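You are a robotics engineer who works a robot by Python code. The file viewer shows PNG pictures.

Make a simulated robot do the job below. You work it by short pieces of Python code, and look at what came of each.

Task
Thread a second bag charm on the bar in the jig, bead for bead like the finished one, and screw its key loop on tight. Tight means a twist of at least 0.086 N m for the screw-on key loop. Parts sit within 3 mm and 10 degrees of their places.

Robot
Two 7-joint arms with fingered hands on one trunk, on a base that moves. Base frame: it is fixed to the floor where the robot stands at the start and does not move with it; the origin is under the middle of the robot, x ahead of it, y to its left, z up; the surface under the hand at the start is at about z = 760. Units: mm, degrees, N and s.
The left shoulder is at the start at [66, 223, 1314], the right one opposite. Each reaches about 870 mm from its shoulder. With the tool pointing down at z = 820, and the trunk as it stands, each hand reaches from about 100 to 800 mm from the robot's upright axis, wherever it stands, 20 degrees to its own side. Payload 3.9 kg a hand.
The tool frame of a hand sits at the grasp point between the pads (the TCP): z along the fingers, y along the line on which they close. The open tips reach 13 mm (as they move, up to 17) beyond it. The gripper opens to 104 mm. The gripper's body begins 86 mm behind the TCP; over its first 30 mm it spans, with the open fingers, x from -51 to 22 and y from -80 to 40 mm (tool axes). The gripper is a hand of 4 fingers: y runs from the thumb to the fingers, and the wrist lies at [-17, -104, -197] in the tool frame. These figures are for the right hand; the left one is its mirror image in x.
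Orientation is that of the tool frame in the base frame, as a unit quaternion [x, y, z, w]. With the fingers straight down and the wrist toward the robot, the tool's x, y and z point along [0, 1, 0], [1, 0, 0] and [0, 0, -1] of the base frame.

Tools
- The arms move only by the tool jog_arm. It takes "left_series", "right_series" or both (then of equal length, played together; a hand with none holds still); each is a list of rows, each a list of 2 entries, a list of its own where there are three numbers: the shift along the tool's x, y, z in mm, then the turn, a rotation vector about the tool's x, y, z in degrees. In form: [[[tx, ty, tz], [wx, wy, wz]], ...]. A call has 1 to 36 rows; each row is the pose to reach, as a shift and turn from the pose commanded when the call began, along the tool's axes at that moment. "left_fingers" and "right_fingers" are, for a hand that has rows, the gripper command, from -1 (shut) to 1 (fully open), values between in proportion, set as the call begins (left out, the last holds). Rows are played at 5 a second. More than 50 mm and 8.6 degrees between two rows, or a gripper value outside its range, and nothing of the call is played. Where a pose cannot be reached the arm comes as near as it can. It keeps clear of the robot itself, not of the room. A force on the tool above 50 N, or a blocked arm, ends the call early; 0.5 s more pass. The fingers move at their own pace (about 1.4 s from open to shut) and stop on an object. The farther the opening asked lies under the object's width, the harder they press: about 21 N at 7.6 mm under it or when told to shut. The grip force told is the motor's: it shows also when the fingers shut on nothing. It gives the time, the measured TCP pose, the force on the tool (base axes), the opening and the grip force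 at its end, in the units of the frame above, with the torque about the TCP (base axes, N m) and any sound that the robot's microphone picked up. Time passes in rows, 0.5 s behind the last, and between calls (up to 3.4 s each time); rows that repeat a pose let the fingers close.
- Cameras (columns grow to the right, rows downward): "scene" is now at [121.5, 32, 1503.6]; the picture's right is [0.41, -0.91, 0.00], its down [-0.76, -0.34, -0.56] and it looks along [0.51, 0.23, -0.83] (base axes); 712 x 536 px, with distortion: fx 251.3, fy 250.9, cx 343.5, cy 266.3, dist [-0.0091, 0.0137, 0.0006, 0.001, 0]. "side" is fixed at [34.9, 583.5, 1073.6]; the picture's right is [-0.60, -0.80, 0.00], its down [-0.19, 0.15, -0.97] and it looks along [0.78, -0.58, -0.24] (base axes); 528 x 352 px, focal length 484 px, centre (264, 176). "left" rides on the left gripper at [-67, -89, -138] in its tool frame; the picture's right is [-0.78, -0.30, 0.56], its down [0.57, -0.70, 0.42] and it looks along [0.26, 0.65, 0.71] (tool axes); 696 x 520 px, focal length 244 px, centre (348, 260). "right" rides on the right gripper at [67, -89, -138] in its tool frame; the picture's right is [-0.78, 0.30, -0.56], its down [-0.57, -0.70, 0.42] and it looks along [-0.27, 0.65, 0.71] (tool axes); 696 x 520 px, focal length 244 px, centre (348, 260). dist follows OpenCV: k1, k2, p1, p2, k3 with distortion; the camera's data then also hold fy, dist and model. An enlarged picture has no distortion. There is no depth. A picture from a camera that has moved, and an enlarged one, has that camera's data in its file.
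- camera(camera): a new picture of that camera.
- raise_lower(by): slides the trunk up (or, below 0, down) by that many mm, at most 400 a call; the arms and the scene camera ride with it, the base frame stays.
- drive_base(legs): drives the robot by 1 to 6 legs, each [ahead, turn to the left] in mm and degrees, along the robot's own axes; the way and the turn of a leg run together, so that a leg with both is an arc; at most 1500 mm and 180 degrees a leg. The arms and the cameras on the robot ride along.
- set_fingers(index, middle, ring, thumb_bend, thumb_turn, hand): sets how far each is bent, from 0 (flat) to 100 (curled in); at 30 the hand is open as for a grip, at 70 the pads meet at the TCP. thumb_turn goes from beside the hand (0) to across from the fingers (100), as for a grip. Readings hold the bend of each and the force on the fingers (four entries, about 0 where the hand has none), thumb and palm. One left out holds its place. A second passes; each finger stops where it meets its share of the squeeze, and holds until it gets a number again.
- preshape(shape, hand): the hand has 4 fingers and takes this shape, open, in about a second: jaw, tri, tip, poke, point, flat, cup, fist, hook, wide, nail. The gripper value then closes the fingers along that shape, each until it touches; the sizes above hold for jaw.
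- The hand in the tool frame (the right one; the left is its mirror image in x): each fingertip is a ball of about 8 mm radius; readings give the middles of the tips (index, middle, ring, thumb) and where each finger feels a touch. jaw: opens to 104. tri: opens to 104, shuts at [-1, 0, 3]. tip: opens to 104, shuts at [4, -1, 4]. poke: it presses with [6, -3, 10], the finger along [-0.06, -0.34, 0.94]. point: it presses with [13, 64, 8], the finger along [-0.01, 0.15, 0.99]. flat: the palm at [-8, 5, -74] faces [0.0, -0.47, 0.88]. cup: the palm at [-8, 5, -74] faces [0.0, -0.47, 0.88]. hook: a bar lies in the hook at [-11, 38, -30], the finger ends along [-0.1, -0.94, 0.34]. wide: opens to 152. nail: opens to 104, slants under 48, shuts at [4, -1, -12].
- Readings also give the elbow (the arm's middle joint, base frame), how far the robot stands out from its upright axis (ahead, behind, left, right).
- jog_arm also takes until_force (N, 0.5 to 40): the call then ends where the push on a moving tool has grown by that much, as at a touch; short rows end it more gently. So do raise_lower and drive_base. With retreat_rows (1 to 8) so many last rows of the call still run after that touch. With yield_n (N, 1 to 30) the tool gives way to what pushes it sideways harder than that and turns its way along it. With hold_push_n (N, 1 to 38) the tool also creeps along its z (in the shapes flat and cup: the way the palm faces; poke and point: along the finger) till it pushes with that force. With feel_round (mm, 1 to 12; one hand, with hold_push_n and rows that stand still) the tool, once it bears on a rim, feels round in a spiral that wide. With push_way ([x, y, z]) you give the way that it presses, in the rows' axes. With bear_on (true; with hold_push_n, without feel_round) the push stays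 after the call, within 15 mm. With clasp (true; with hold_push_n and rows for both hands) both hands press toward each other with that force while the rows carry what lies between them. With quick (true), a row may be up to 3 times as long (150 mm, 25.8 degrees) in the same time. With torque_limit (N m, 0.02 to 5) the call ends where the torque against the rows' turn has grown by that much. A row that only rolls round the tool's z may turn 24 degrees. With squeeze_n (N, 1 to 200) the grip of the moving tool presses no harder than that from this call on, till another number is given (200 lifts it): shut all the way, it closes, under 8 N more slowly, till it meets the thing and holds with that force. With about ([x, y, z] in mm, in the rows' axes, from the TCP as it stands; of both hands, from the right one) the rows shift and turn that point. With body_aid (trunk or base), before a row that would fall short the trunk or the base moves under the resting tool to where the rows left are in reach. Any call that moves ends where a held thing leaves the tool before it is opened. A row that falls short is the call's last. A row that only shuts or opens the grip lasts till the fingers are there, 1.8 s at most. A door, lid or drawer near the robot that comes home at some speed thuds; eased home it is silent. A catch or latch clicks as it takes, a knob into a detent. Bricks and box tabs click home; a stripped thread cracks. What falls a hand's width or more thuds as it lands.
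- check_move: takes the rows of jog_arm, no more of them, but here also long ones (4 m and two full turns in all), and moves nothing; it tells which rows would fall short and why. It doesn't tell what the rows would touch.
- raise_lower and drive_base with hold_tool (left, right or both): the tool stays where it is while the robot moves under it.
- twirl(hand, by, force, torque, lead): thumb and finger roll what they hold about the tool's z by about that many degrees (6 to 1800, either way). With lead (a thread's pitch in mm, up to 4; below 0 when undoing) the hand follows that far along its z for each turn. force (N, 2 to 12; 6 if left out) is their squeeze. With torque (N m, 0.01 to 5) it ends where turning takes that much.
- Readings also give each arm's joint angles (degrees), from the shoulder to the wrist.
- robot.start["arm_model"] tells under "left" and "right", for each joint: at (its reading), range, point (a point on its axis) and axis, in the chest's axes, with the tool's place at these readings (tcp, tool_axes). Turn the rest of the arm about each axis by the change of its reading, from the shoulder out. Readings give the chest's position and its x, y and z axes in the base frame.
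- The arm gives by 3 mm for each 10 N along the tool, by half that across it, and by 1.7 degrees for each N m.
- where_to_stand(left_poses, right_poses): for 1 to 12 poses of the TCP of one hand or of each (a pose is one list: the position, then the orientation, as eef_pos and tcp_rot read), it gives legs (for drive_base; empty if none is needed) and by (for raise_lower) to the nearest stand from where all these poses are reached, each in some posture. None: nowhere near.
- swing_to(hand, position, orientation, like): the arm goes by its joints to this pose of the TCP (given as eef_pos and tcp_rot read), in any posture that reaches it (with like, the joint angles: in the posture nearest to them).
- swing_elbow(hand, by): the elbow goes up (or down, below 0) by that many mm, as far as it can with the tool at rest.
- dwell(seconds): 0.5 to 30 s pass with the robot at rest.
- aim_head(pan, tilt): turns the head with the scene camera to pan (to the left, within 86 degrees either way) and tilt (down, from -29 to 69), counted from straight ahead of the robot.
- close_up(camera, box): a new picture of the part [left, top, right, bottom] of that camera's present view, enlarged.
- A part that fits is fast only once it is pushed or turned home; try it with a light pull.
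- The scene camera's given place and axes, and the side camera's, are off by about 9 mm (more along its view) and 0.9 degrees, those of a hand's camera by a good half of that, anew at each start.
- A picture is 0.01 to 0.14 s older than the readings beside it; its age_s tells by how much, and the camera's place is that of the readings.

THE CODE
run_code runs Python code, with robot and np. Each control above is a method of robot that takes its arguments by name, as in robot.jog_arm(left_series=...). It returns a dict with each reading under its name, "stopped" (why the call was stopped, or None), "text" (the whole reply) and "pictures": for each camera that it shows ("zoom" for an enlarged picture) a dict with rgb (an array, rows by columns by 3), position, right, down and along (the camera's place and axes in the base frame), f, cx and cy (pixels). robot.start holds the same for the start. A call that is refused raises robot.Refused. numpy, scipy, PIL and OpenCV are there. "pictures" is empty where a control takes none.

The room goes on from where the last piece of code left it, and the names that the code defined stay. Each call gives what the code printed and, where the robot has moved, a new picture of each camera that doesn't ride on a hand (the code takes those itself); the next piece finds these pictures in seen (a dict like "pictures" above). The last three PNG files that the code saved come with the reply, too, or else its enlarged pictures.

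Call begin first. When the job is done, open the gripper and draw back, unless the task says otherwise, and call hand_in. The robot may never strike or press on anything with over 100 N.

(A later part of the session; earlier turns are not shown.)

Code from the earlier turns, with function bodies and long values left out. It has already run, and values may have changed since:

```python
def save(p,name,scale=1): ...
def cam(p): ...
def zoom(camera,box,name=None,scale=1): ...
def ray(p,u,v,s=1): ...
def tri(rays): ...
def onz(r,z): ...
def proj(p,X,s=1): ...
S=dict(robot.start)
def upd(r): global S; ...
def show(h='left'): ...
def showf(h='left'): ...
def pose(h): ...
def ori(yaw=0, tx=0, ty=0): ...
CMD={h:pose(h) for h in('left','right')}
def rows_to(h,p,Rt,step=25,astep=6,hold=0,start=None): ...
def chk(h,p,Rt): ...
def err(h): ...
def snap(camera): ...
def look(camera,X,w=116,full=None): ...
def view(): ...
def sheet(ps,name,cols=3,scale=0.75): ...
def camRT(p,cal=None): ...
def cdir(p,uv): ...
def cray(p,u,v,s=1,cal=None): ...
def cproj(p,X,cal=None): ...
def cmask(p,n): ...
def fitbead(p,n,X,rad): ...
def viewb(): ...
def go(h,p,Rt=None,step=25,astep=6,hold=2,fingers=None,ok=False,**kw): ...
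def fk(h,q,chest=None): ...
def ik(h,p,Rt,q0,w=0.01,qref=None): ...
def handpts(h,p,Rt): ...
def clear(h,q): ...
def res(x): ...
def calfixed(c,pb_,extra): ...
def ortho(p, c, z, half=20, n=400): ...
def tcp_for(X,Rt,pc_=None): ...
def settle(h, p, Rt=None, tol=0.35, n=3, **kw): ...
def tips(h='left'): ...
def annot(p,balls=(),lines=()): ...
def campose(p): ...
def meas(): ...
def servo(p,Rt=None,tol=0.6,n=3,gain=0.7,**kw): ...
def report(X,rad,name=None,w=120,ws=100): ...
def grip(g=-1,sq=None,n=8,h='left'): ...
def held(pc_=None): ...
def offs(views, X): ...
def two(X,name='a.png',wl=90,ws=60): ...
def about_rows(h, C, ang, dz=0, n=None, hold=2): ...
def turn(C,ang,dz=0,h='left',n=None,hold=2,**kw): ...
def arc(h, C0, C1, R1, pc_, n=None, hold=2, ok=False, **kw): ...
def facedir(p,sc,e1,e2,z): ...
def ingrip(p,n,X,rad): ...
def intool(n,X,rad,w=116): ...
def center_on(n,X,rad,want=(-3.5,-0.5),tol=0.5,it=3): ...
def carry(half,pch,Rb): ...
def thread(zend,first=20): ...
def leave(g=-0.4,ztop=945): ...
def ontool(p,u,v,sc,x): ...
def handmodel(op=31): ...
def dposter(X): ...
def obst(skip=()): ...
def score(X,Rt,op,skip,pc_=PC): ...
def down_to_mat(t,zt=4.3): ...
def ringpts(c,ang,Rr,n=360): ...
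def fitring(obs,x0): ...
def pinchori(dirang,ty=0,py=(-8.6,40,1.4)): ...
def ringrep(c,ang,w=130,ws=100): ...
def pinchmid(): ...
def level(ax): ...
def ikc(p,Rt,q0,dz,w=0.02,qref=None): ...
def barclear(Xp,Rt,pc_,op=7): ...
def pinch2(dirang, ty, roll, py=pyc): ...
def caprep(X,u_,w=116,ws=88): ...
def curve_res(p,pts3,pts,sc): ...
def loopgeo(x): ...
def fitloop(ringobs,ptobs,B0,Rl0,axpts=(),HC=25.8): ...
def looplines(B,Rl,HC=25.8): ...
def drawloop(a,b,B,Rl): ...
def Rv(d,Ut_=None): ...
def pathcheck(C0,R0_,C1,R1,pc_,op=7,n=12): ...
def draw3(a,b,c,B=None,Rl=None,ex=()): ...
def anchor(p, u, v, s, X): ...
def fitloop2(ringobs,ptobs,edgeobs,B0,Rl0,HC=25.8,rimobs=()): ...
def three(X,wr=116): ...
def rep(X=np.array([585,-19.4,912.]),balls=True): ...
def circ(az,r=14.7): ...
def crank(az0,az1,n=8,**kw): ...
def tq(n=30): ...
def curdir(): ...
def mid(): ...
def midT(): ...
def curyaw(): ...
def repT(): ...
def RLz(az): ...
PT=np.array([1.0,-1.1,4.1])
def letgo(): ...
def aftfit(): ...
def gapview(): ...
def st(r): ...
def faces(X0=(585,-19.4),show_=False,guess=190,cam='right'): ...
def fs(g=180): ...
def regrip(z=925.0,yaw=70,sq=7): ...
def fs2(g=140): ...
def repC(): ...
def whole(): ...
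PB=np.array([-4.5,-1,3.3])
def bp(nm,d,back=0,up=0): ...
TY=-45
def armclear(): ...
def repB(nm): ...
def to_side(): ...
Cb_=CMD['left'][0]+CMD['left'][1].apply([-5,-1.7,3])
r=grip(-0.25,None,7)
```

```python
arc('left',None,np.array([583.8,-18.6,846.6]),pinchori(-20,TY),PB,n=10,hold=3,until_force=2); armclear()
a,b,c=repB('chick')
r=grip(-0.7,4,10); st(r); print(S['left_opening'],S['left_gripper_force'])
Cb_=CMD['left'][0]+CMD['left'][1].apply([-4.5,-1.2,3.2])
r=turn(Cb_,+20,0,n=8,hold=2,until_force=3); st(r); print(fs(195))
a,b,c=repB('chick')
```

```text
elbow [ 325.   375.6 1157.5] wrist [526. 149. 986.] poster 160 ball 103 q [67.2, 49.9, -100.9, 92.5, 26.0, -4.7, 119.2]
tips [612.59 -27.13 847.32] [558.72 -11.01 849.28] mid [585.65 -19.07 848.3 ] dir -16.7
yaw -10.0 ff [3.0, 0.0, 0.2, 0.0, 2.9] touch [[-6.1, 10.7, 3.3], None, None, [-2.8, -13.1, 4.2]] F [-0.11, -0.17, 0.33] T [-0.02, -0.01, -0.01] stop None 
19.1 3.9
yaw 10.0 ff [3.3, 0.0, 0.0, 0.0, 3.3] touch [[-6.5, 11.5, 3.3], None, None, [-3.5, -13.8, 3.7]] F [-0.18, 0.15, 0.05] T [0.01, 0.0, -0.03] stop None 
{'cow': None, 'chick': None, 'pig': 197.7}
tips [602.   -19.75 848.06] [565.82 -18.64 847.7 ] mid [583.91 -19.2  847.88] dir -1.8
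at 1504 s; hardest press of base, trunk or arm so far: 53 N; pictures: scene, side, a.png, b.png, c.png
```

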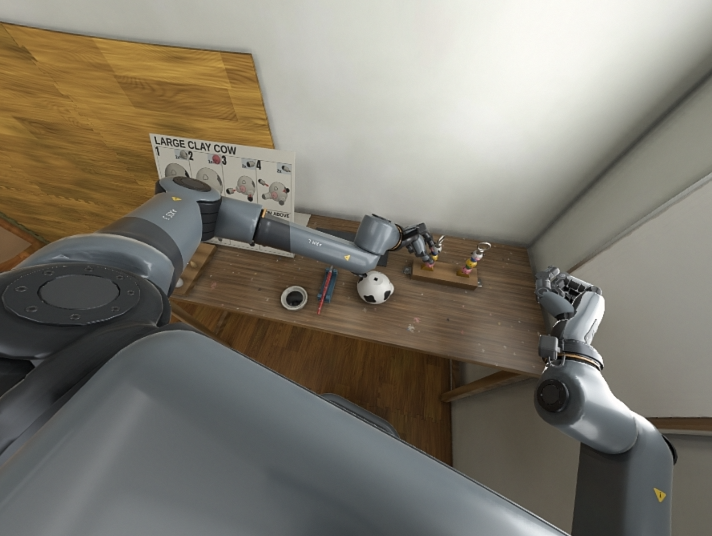

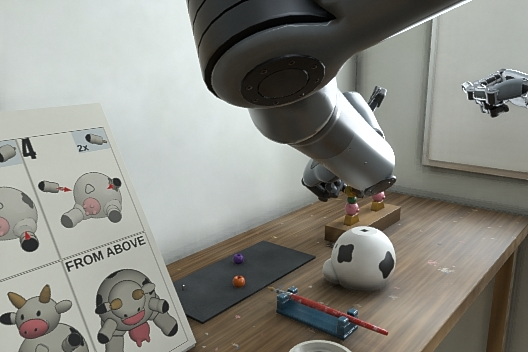

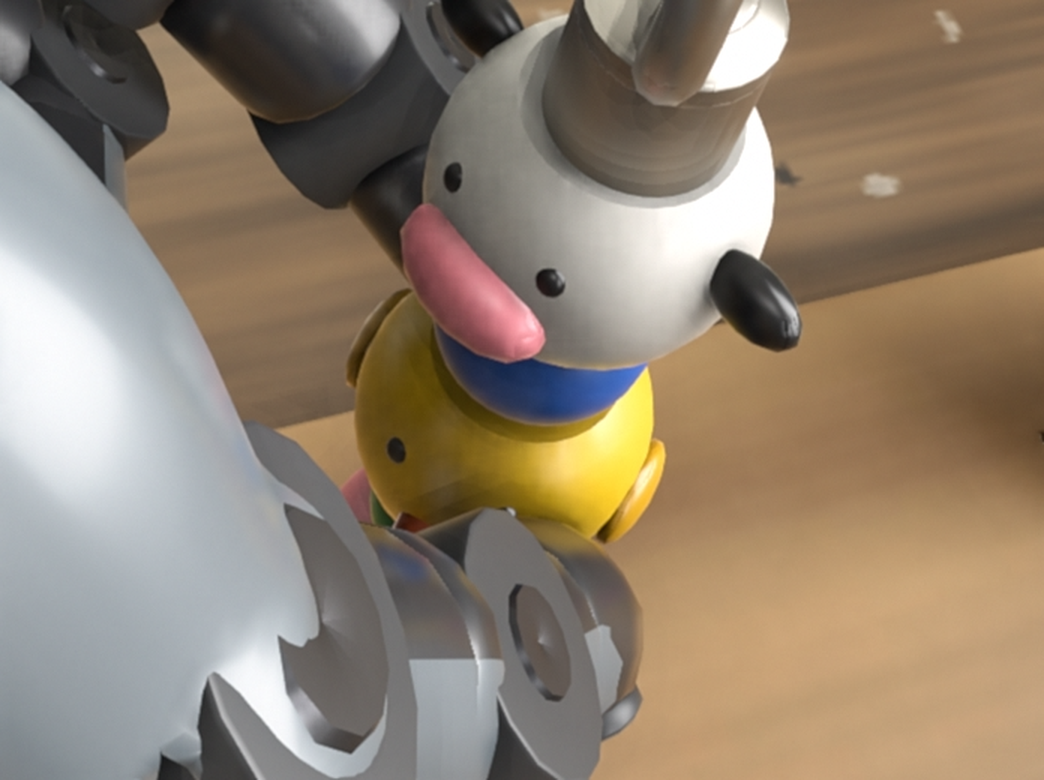

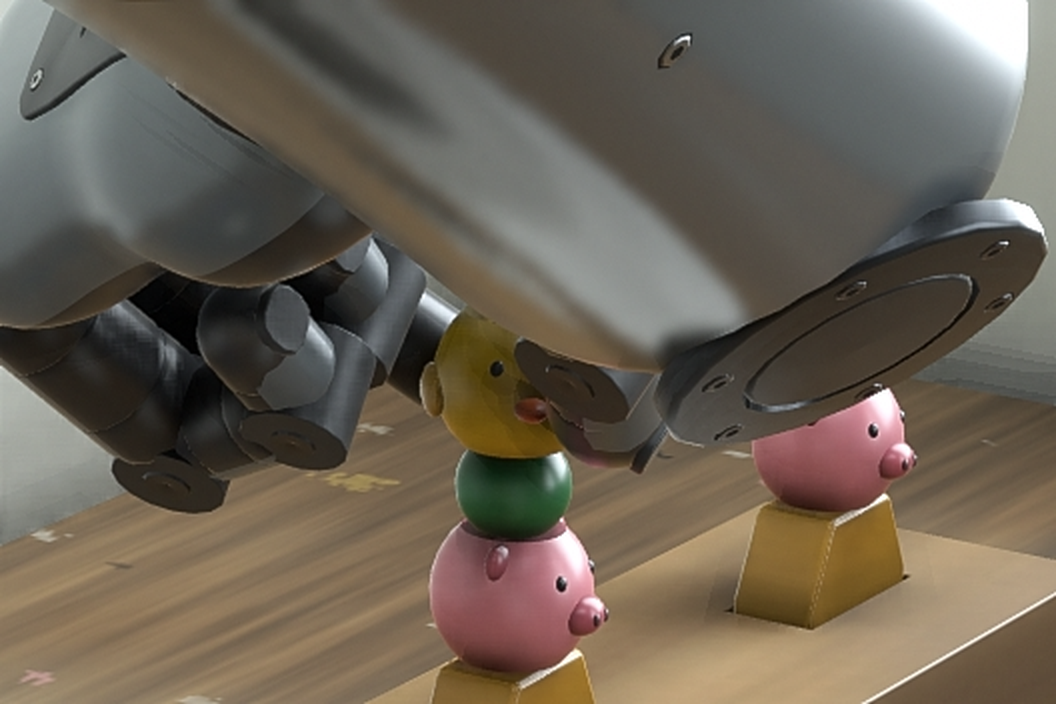

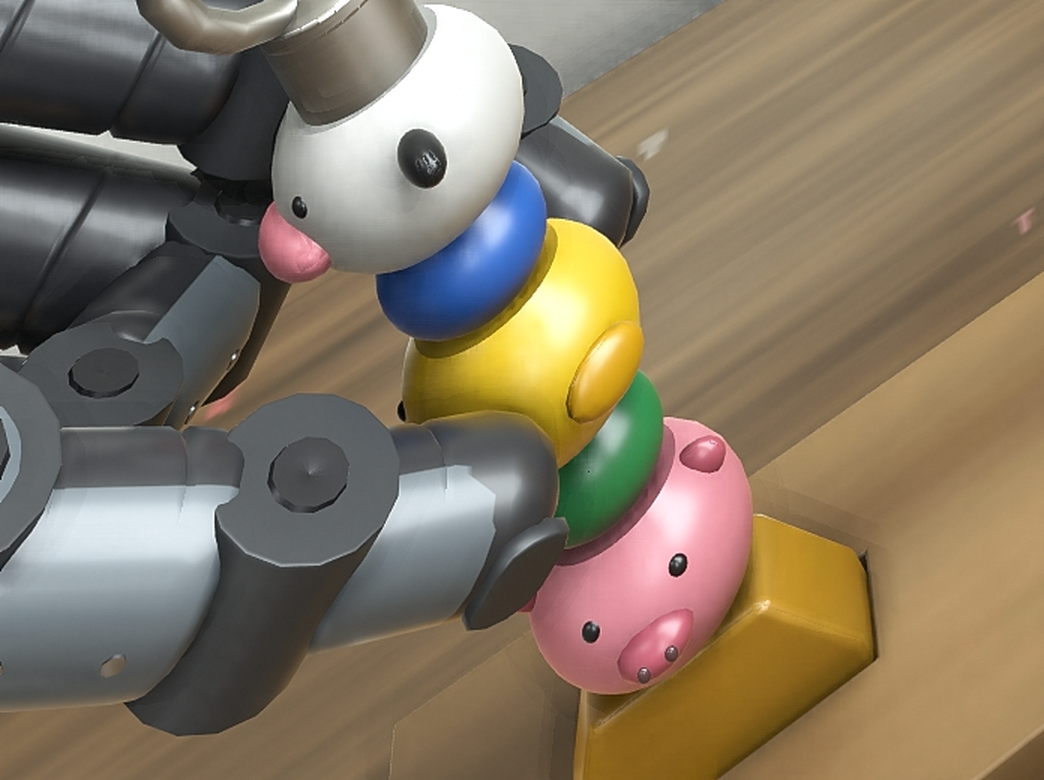

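```python
for an in(27,26):
    r=turn(Cb_,an,0,n=10,hold=2,until_force=3); st(r); armclear(); print(fs(190))
    if r['stopped']: break
a,b,c=repB('chick')
```

```text
yaw 37.0 ff [3.1, 0.0, 0.0, 0.1, 3.4] touch [[-6.2, 11.6, 3.5], None, None, [-2.5, -12.7, 4.7]] F [-0.14, 0.06, 0.08] T [-0.02, -0.03, 0.0] stop None 
elbow [ 279.3  361.9 1047.1] wrist [423.  54. 987.] poster 220 ball 91 q [42.9, 40.0, -78.1, 103.6, -1.4, -61.0, 150.9]
{'cow': None, 'chick': None, 'pig': 198.0}
yaw 63.0 ff [3.2, 0.0, 0.1, 0.0, 3.5] touch [[-6.0, 11.8, 3.1], None, None, [-2.3, -12.9, 3.7]] F [-0.24, -0.55, 1.67] T [0.02, 0.0, -0.07] stop None 
elbow [248.7 281.2 978.9] wrist [407. -25. 986.] poster 250 ball 106 q [32.4, 20.0, -67.0, 94.5, -13.1, -86.8, 155.5]
{'cow': None, 'chick': None, 'pig': 202.6}
tips [594.93  -6.61 849.28] [574.4  -32.37 848.32] mid [584.66 -19.49 848.8 ] dir 51.4
at 1510 s; hardest press of base, trunk or arm so far: 53 N; pictures: scene, side, a.png, b.png, c.png
```

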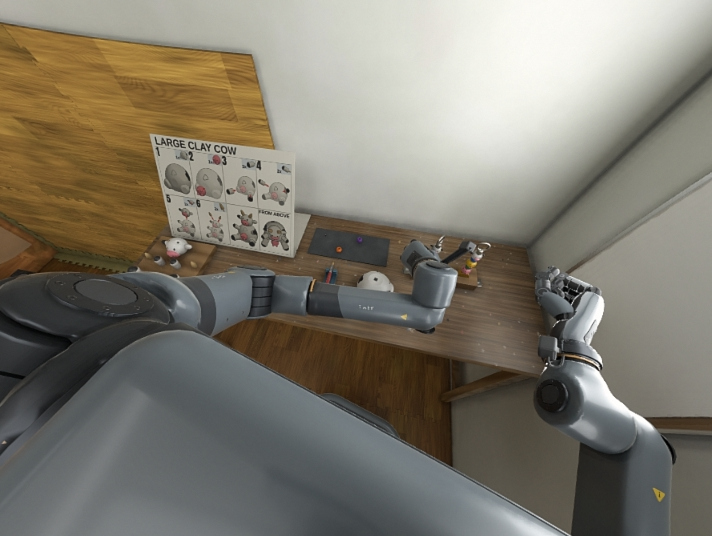

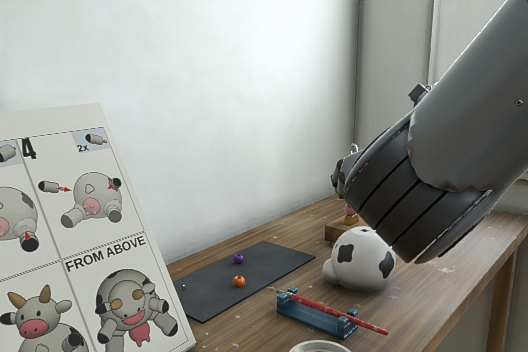

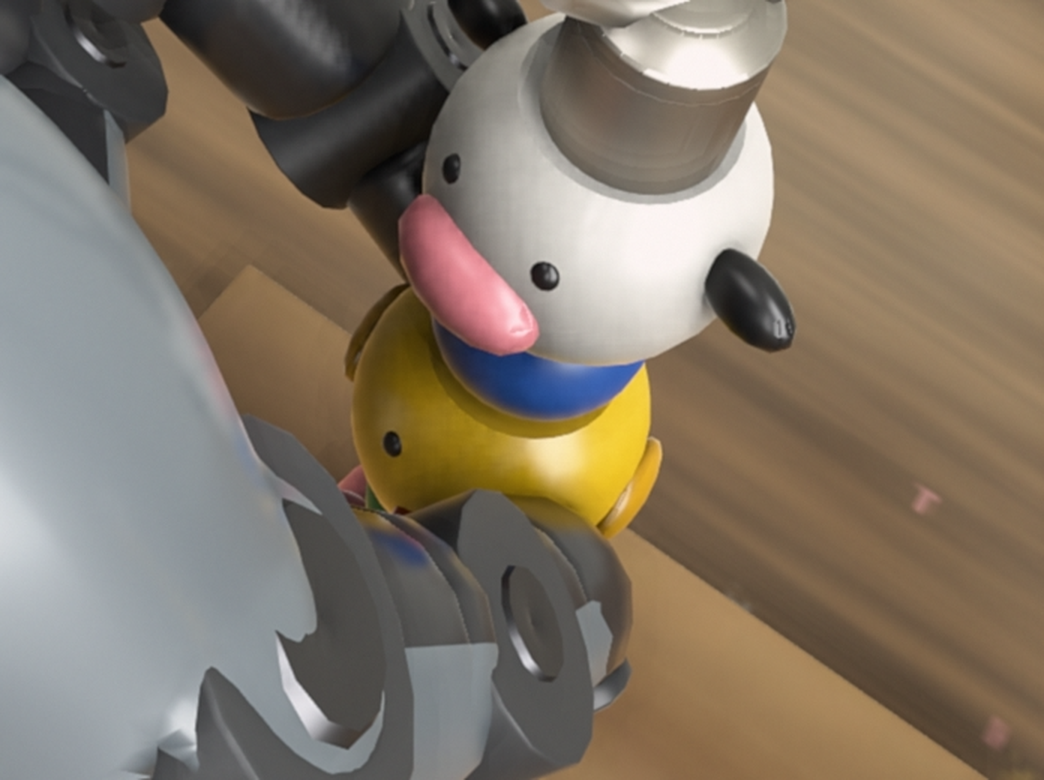

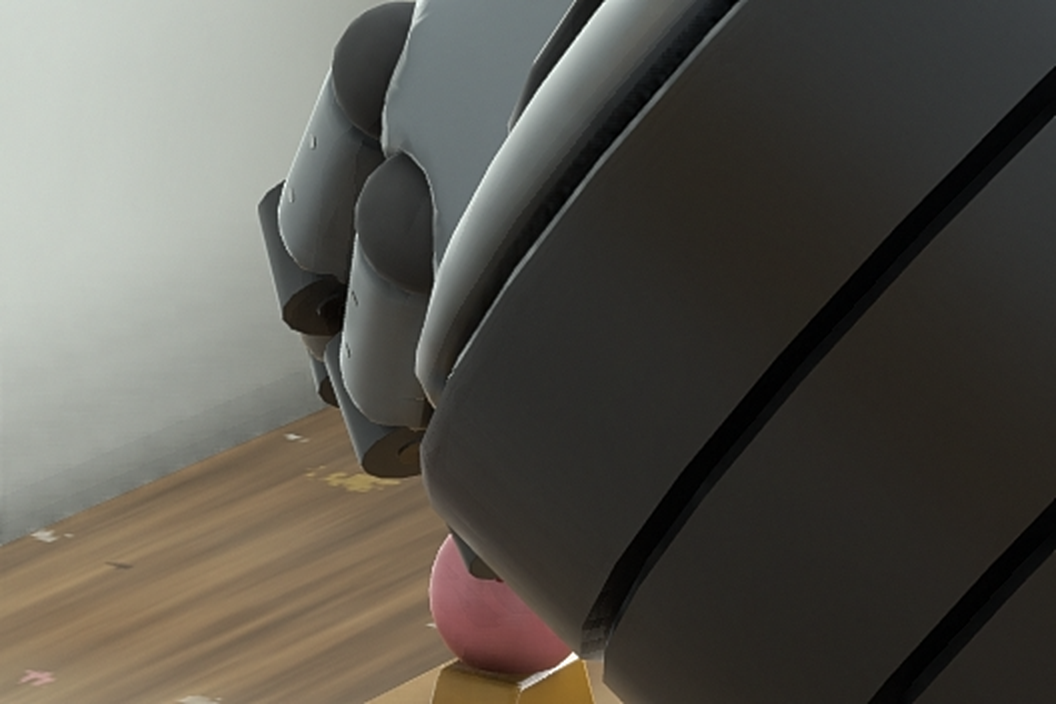

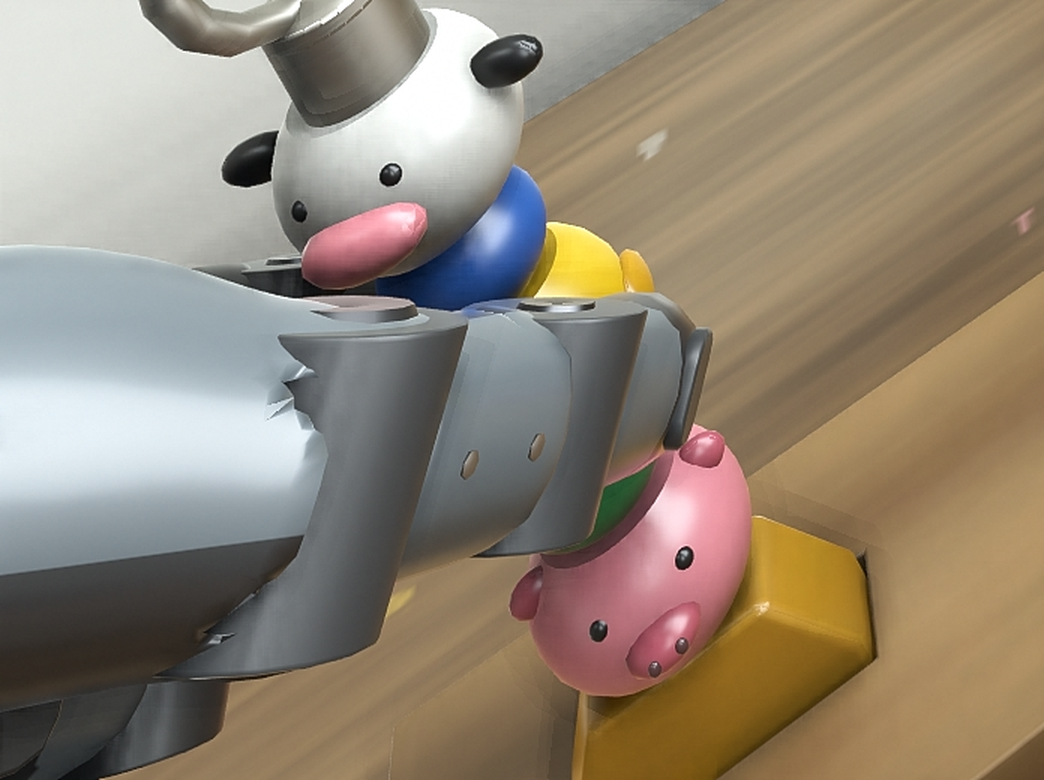

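```python
r=grip(-0.25,None,7); st(r)
r=turn(Cb_,-55,12,n=14,hold=0,until_force=2)
arc('left',None,bp('cow',-8,35,0),pinchori(-8,TY),PB,n=10,hold=1,until_force=2); armclear()
print(fs(190))
a,b,c=repB('cow')
```

```text
yaw 63.0 ff [0.1, 0.0, 0.1, 0.0, 0.0] touch None F [-0.15, -0.01, 0.12] T [-0.02, -0.01, 0.01] stop None 
elbow [ 272.7  420.5 1117.1] wrist [ 498.  167. 1019.] poster 165 ball 131 q [49.6, 55.9, -76.6, 104.8, 32.4, -24.4, 106.1]
{'cow': 174.9, 'chick': 195.1, 'pig': 202.2}
tips [618.08  11.99 882.39] [563.66  17.09 884.04] mid [590.87  14.54 883.22] dir -5.4
at 1518 s; hardest press of base, trunk or arm so far: 53 N; pictures: scene, side, a.png, b.png, c.png
```

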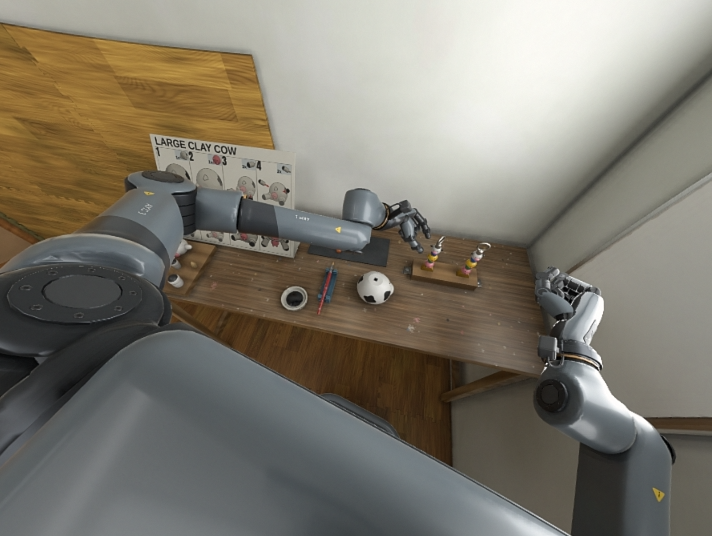

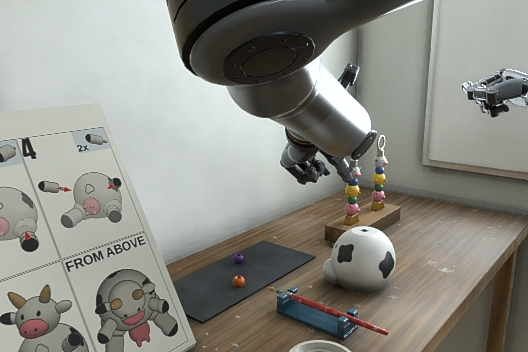

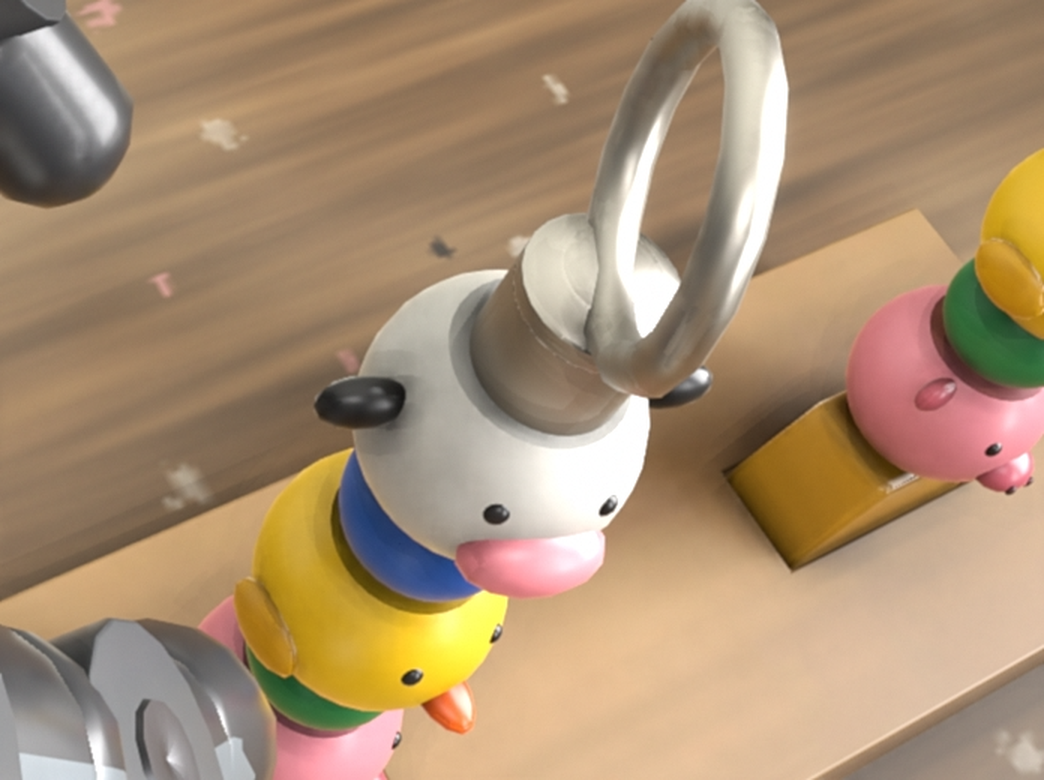

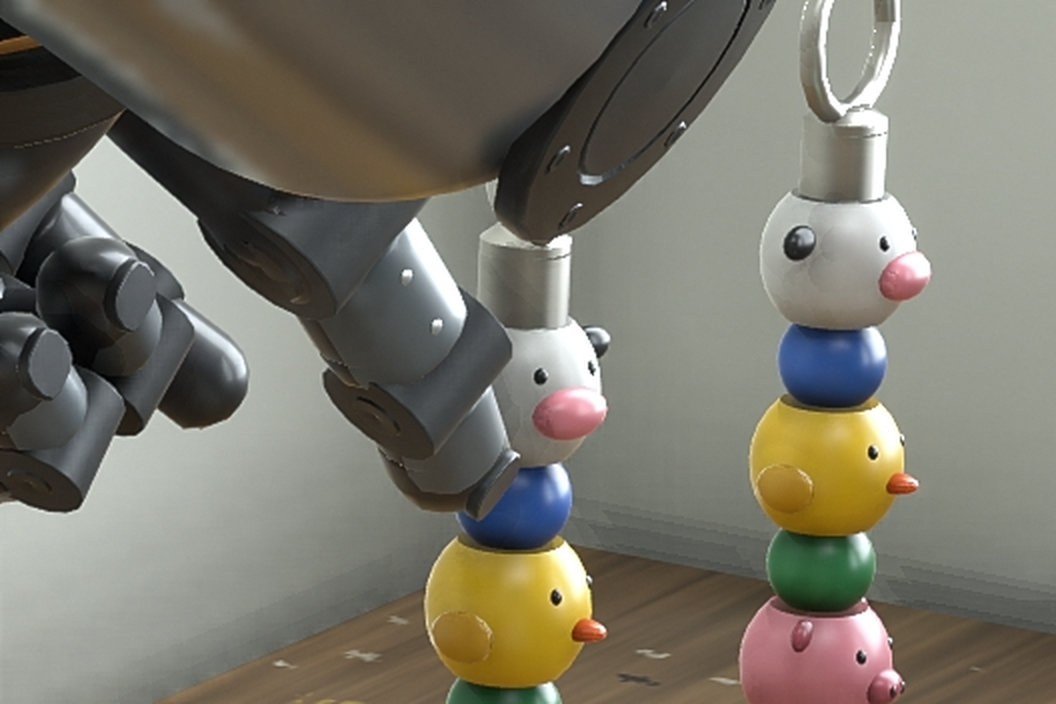

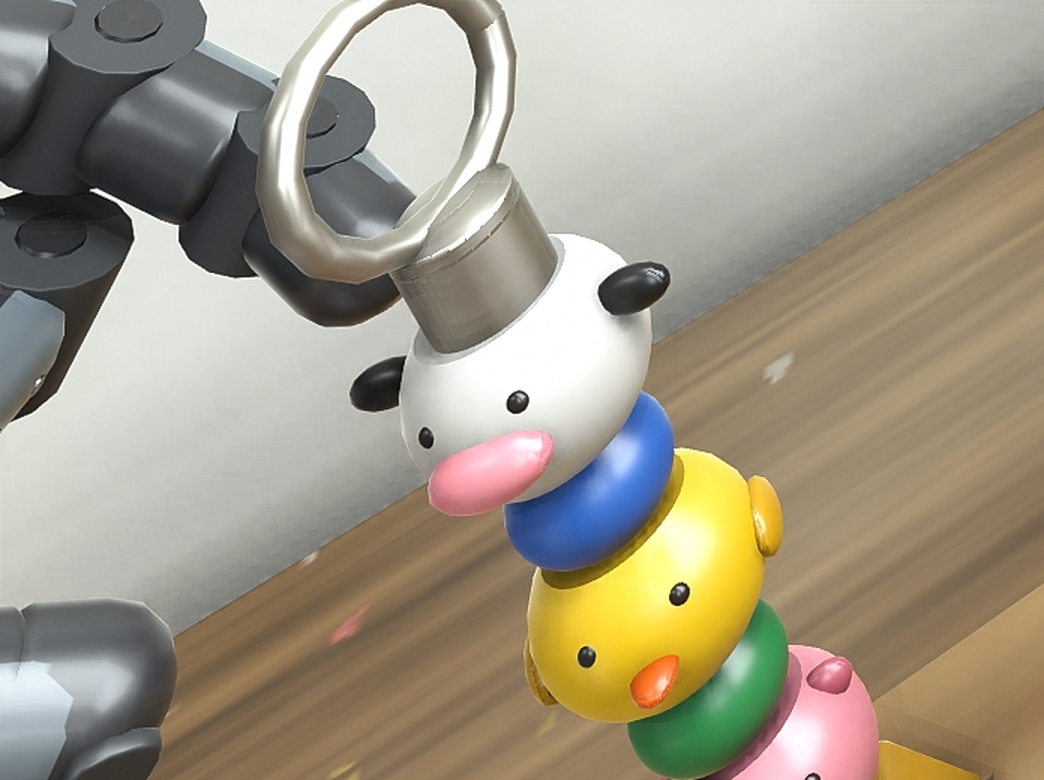

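```python
arc('left',None,np.array([583.4,-18.6,878.6]),pinchori(-8,TY),PB,n=10,hold=3,until_force=2)
a,b,c=repB('cow')
for g in(-0.45,-0.56,-0.64):
    r=grip(g,3,5); st(r); print(S['left_opening'],S['left_gripper_force'])
    if min(S['left_finger forces'][0],S['left_finger forces'][4])>1.2 or np.linalg.norm(r['left_mean force'])>1.5: break
Cb_=CMD['left'][0]+CMD['left'][1].apply([-4.5,-1.2,3.2])
r=turn(Cb_,+20,0,n=8,hold=2,until_force=3); st(r); print(fs(195))
a,b,c=repB('cow')
```

```text
tips [612.36 -23.03 879.94] [557.95 -17.88 881.64] mid [585.16 -20.46 880.79] dir -5.4
yaw 2.0 ff [0.0, 0.1, 0.0, 0.0, 0.1] touch None F [-0.2, -0.1, 0.03] T [-0.02, 0.03, 0.03] stop None 
29.9 0.0
yaw 2.0 ff [1.7, 0.1, 0.0, 0.0, 1.8] touch [[-7.9, 12.6, 1.9], None, None, [0.2, -13.0, 1.2]] F [-0.03, 0.09, 0.12] T [-0.01, 0.0, -0.01] stop None 
26.9 3.0
yaw 22.0 ff [0.5, 0.0, 0.0, 0.0, 0.6] touch [[-8.5, 11.8, 3.3], None, None, [-0.6, -11.3, 2.8]] F [0.04, -0.21, -0.02] T [0.0, -0.02, 0.0] stop None 
{'cow': None, 'chick': 195.8, 'pig': 202.5}
tips [602.78 -15.75 879.21] [565.99 -22.91 880.76] mid [584.39 -19.33 879.98] dir 11.0
at 1526 s; hardest press of base, trunk or arm so far: 53 N; pictures: scene, side, a.png, b.png, c.png
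```

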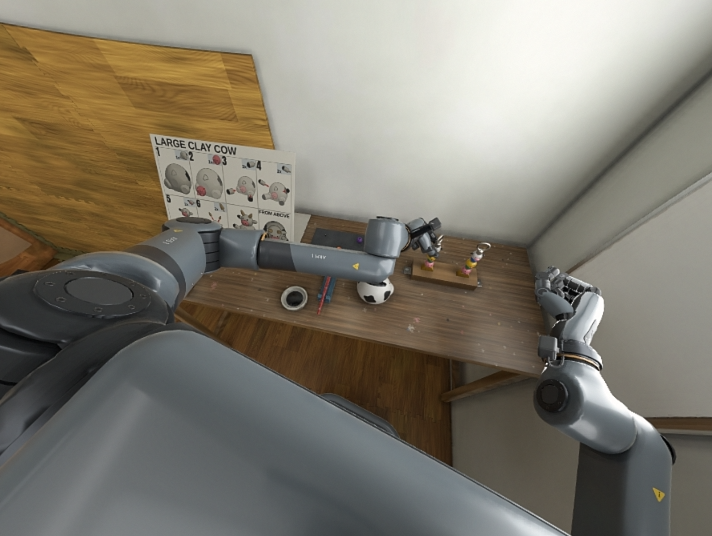

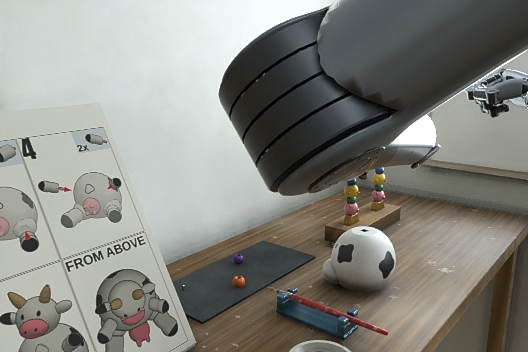

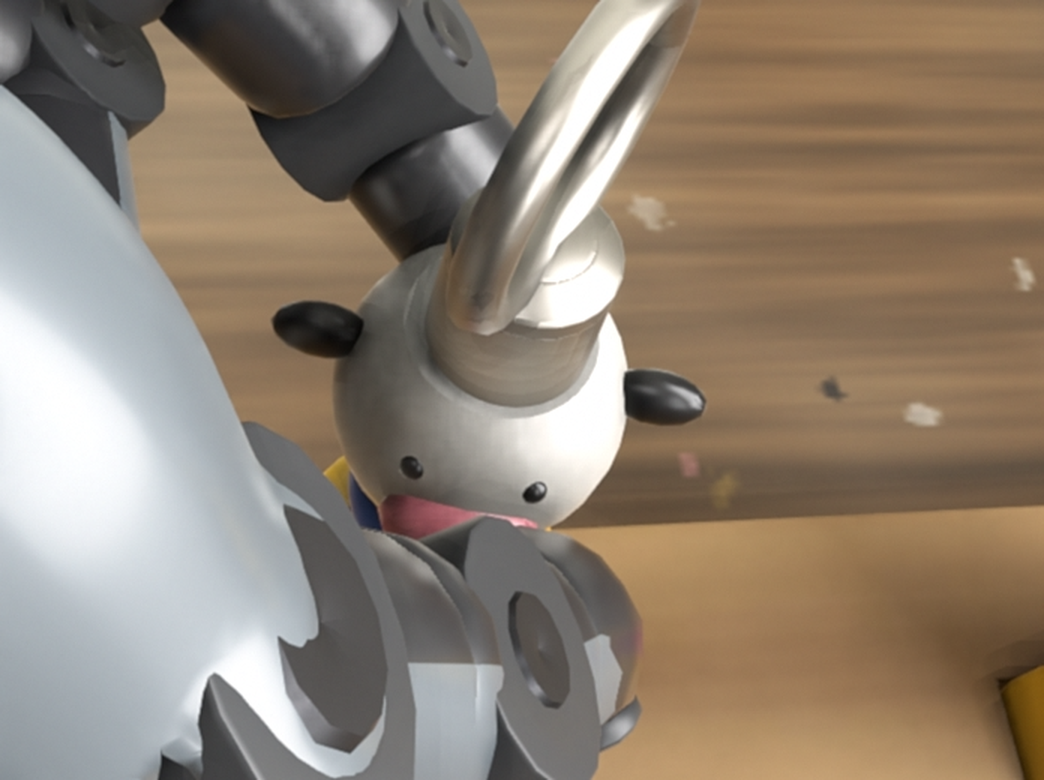

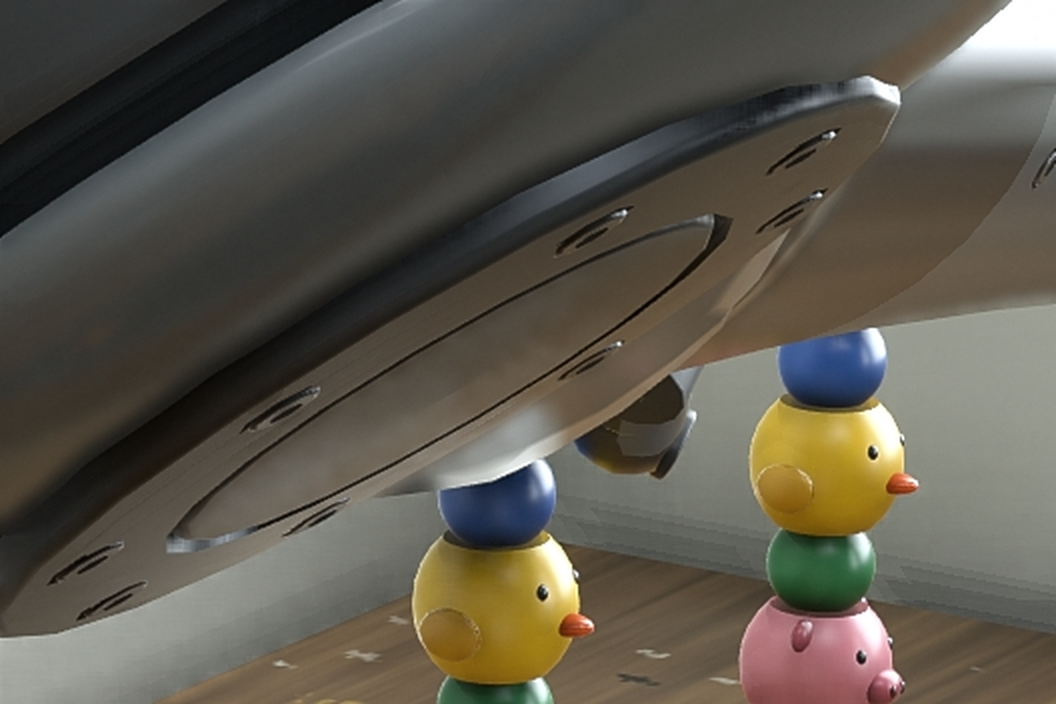

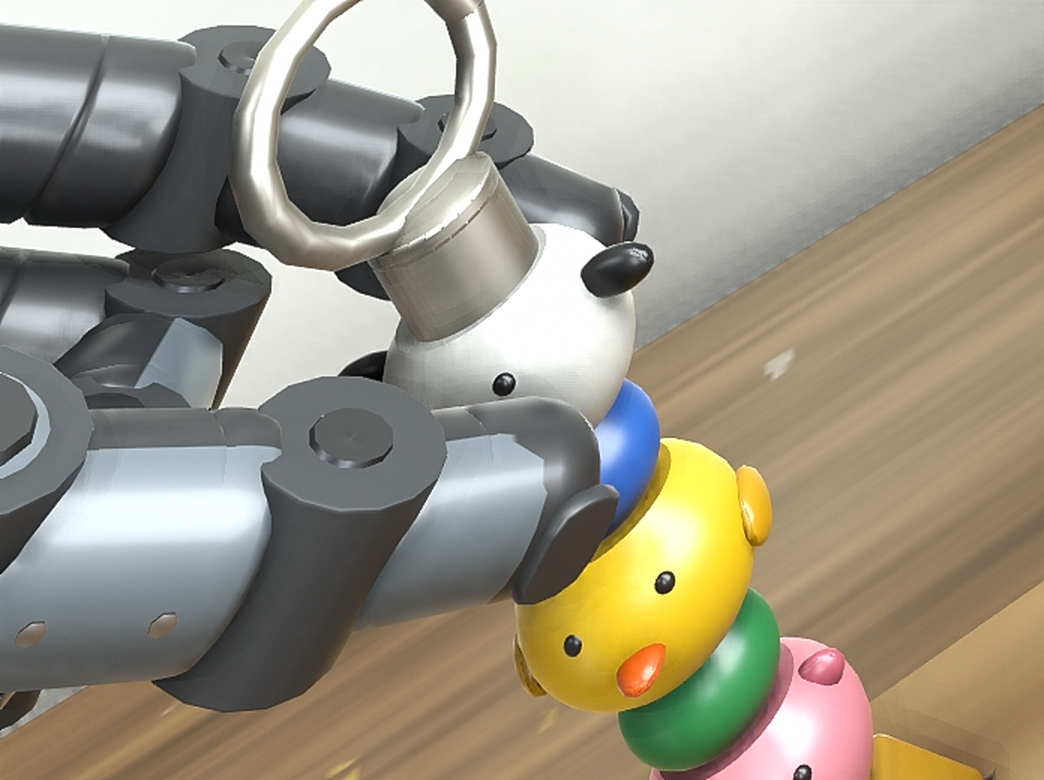

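```python
r=grip(-0.72,4.5,9); st(r); print(S['left_opening'],S['left_gripper_force'])
r=turn(Cb_,+20,0,n=8,hold=2,until_force=3); st(r); print(fs(195))
r=grip(-0.25,None,7); st(r)
arc('left',None,bp('cow',0,35,-8),pinchori(0,TY),PB,n=12,hold=1,until_force=2); armclear()
print(fs(195))
a,b,c=repB('cow')
```

```text
yaw 22.0 ff [2.1, 0.0, 0.0, 0.1, 2.1] touch [[-7.6, 12.1, 4.4], None, None, [-1.0, -13.7, 3.1]] F [-0.15, -0.22, -0.12] T [0.02, -0.01, -0.03] stop None 
21.2 3.5
yaw 42.0 ff [1.2, 0.0, 0.1, 0.1, 1.4] touch [[-8.2, 11.1, 2.9], None, None, [-1.5, -12.3, 2.2]] F [0.05, -0.09, -0.04] T [0.03, 0.04, -0.04] stop None 
{'cow': None, 'chick': 200.6, 'pig': 205.3}
yaw 42.0 ff [0.0, 0.0, 0.0, 0.0, 0.0] touch None F [-0.04, 0.12, -0.11] T [0.02, 0.0, 0.0] stop None 
elbow [ 256.6  415.5 1082. ] wrist [ 475.  152. 1012.] poster 180 ball 116 q [41.7, 53.0, -70.6, 106.6, 19.8, -33.1, 116.0]
{'cow': 186.9, 'chick': 198.4, 'pig': 203.7}
tips [613.59  13.93 873.13] [559.38  12.71 875.02] mid [586.48  13.32 874.08] dir 1.3
at 1536 s; hardest press of base, trunk or arm so far: 53 N; pictures: scene, side, a.png, b.png, c.png
```

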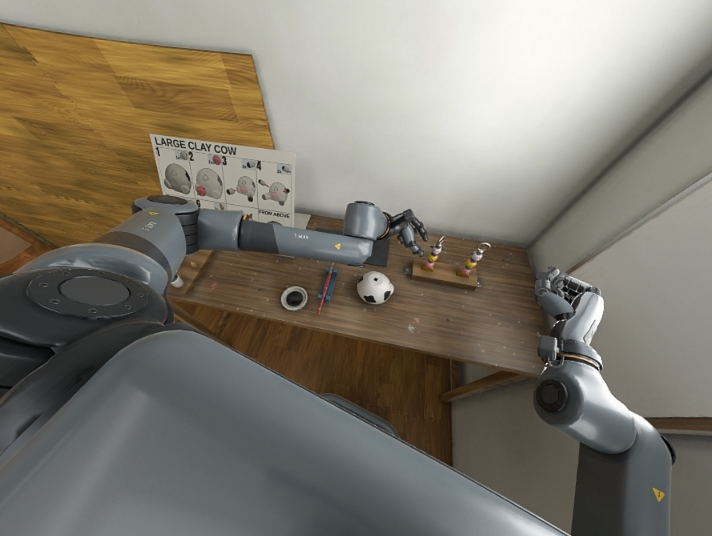

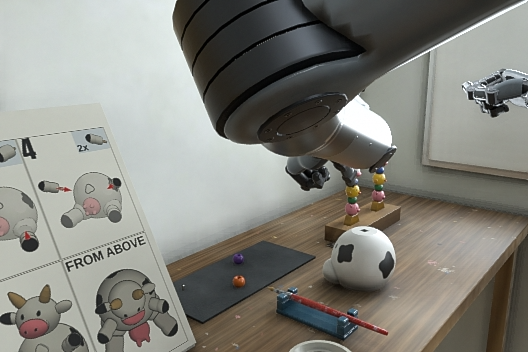

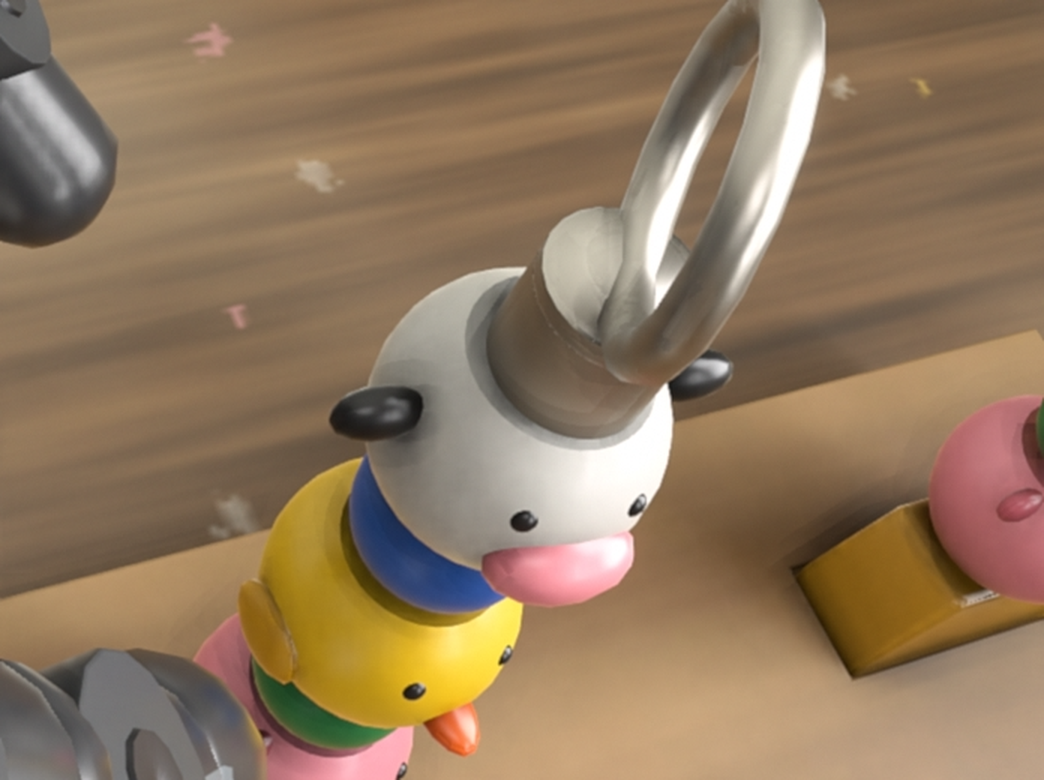

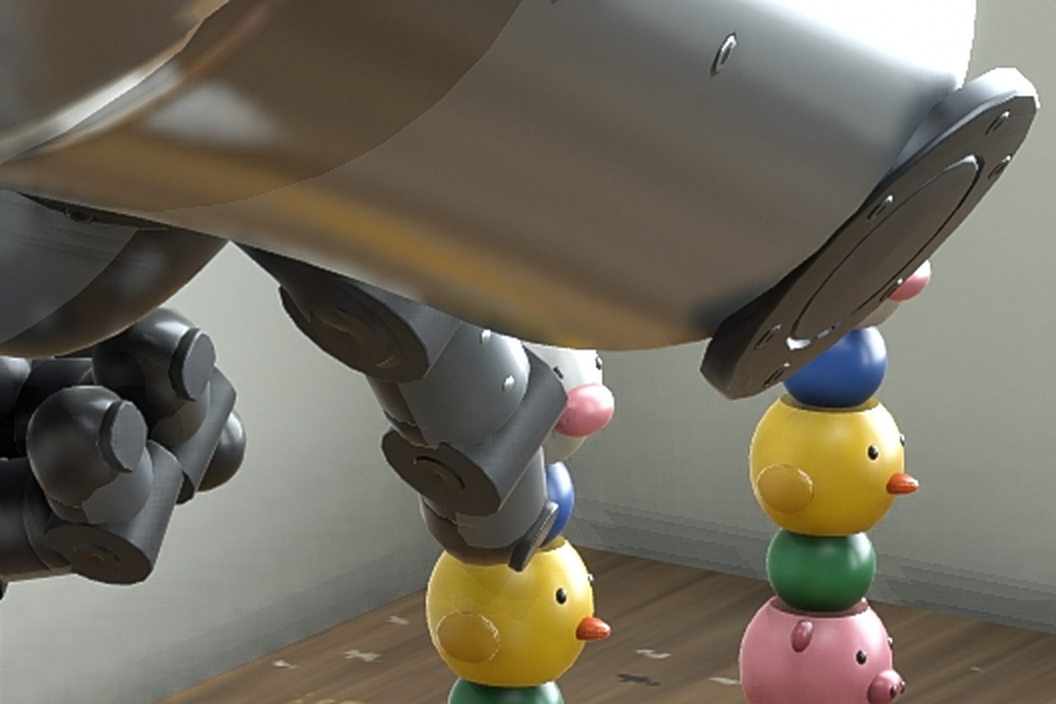

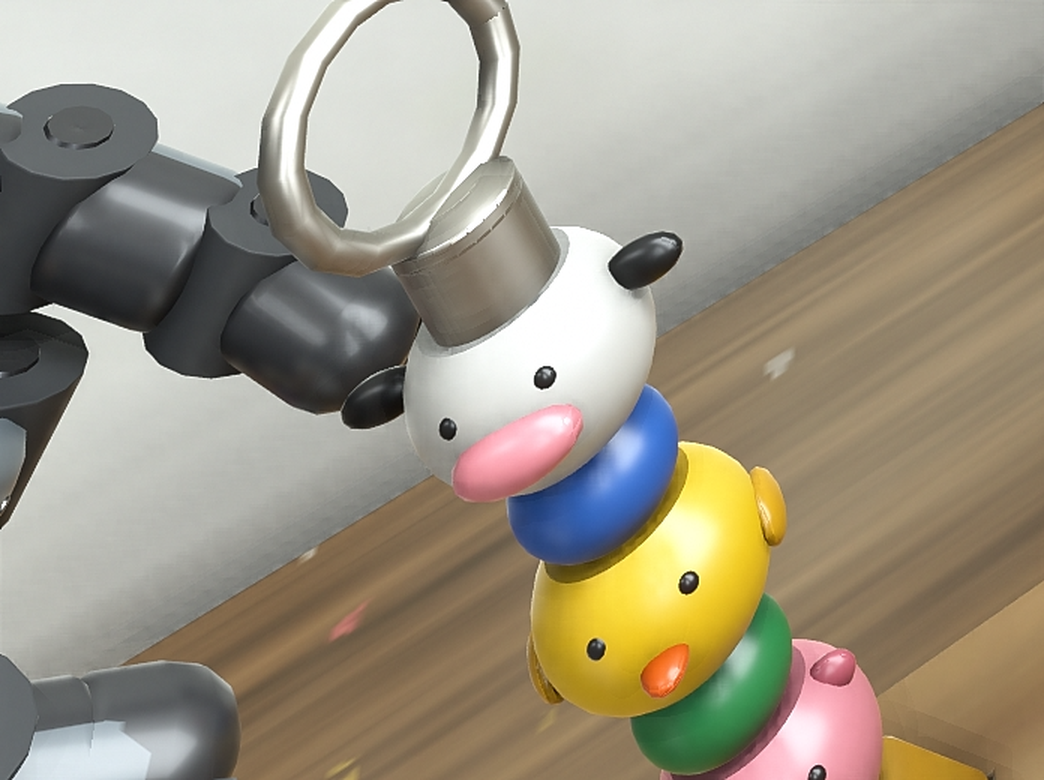

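```python
def spin(nm,d0,ang,zc,sq=5,xy=(583.4,-18.6)):
    arc('left',None,bp(nm,d0,30,0),pinchori(d0,TY),PB,n=8,hold=0,until_force=2)
    arc('left',None,np.array([xy[0],xy[1],zc]),pinchori(d0,TY),PB,n=8,hold=3,until_force=2)
    r=grip(-0.8,sq,11); st(r); print(S['left_opening'],S['left_gripper_force'])
    Cb_=CMD['left'][0]+CMD['left'][1].apply([-4.5,-1.2,3.2])
    r=turn(Cb_,ang,0,n=max(3,int(abs(ang)/2.5)),hold=3,until_force=3); st(r)
    r=grip(-0.25,None,7)
    d1=d0+ang
    arc('left',None,bp(nm,d1,35,4 if nm=='pig' else 0),pinchori(d1,TY),PB,n=8,hold=1,until_force=2)
    print(fs(200))
spin('cow',-8,14,878.6)
a,b,c=repB('chick')
```

```text
yaw 2.0 ff [4.8, 0.1, 0.1, 0.1, 4.8] touch [[-7.0, 10.2, 3.0], None, None, [-1.5, -14.4, 3.1]] F [-0.22, 0.05, 0.09] T [0.0, 0.04, -0.02] stop None 
20.5 5.2
yaw 16.0 ff [2.2, 0.1, 0.0, 0.0, 2.4] touch [[-6.6, 9.9, 3.9], None, None, [-1.2, -14.3, 4.0]] F [-0.42, -0.22, 0.62] T [0.01, 0.0, -0.03] stop None 
{'cow': 197.6, 'chick': 202.4, 'pig': 205.4}
tips [609.22  18.01 879.43] [554.22   9.57 880.74] mid [581.72  13.79 880.09] dir 8.7
at 1550 s; hardest press of base, trunk or arm so far: 53 N; pictures: scene, side, a.png, b.png, c.png
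```

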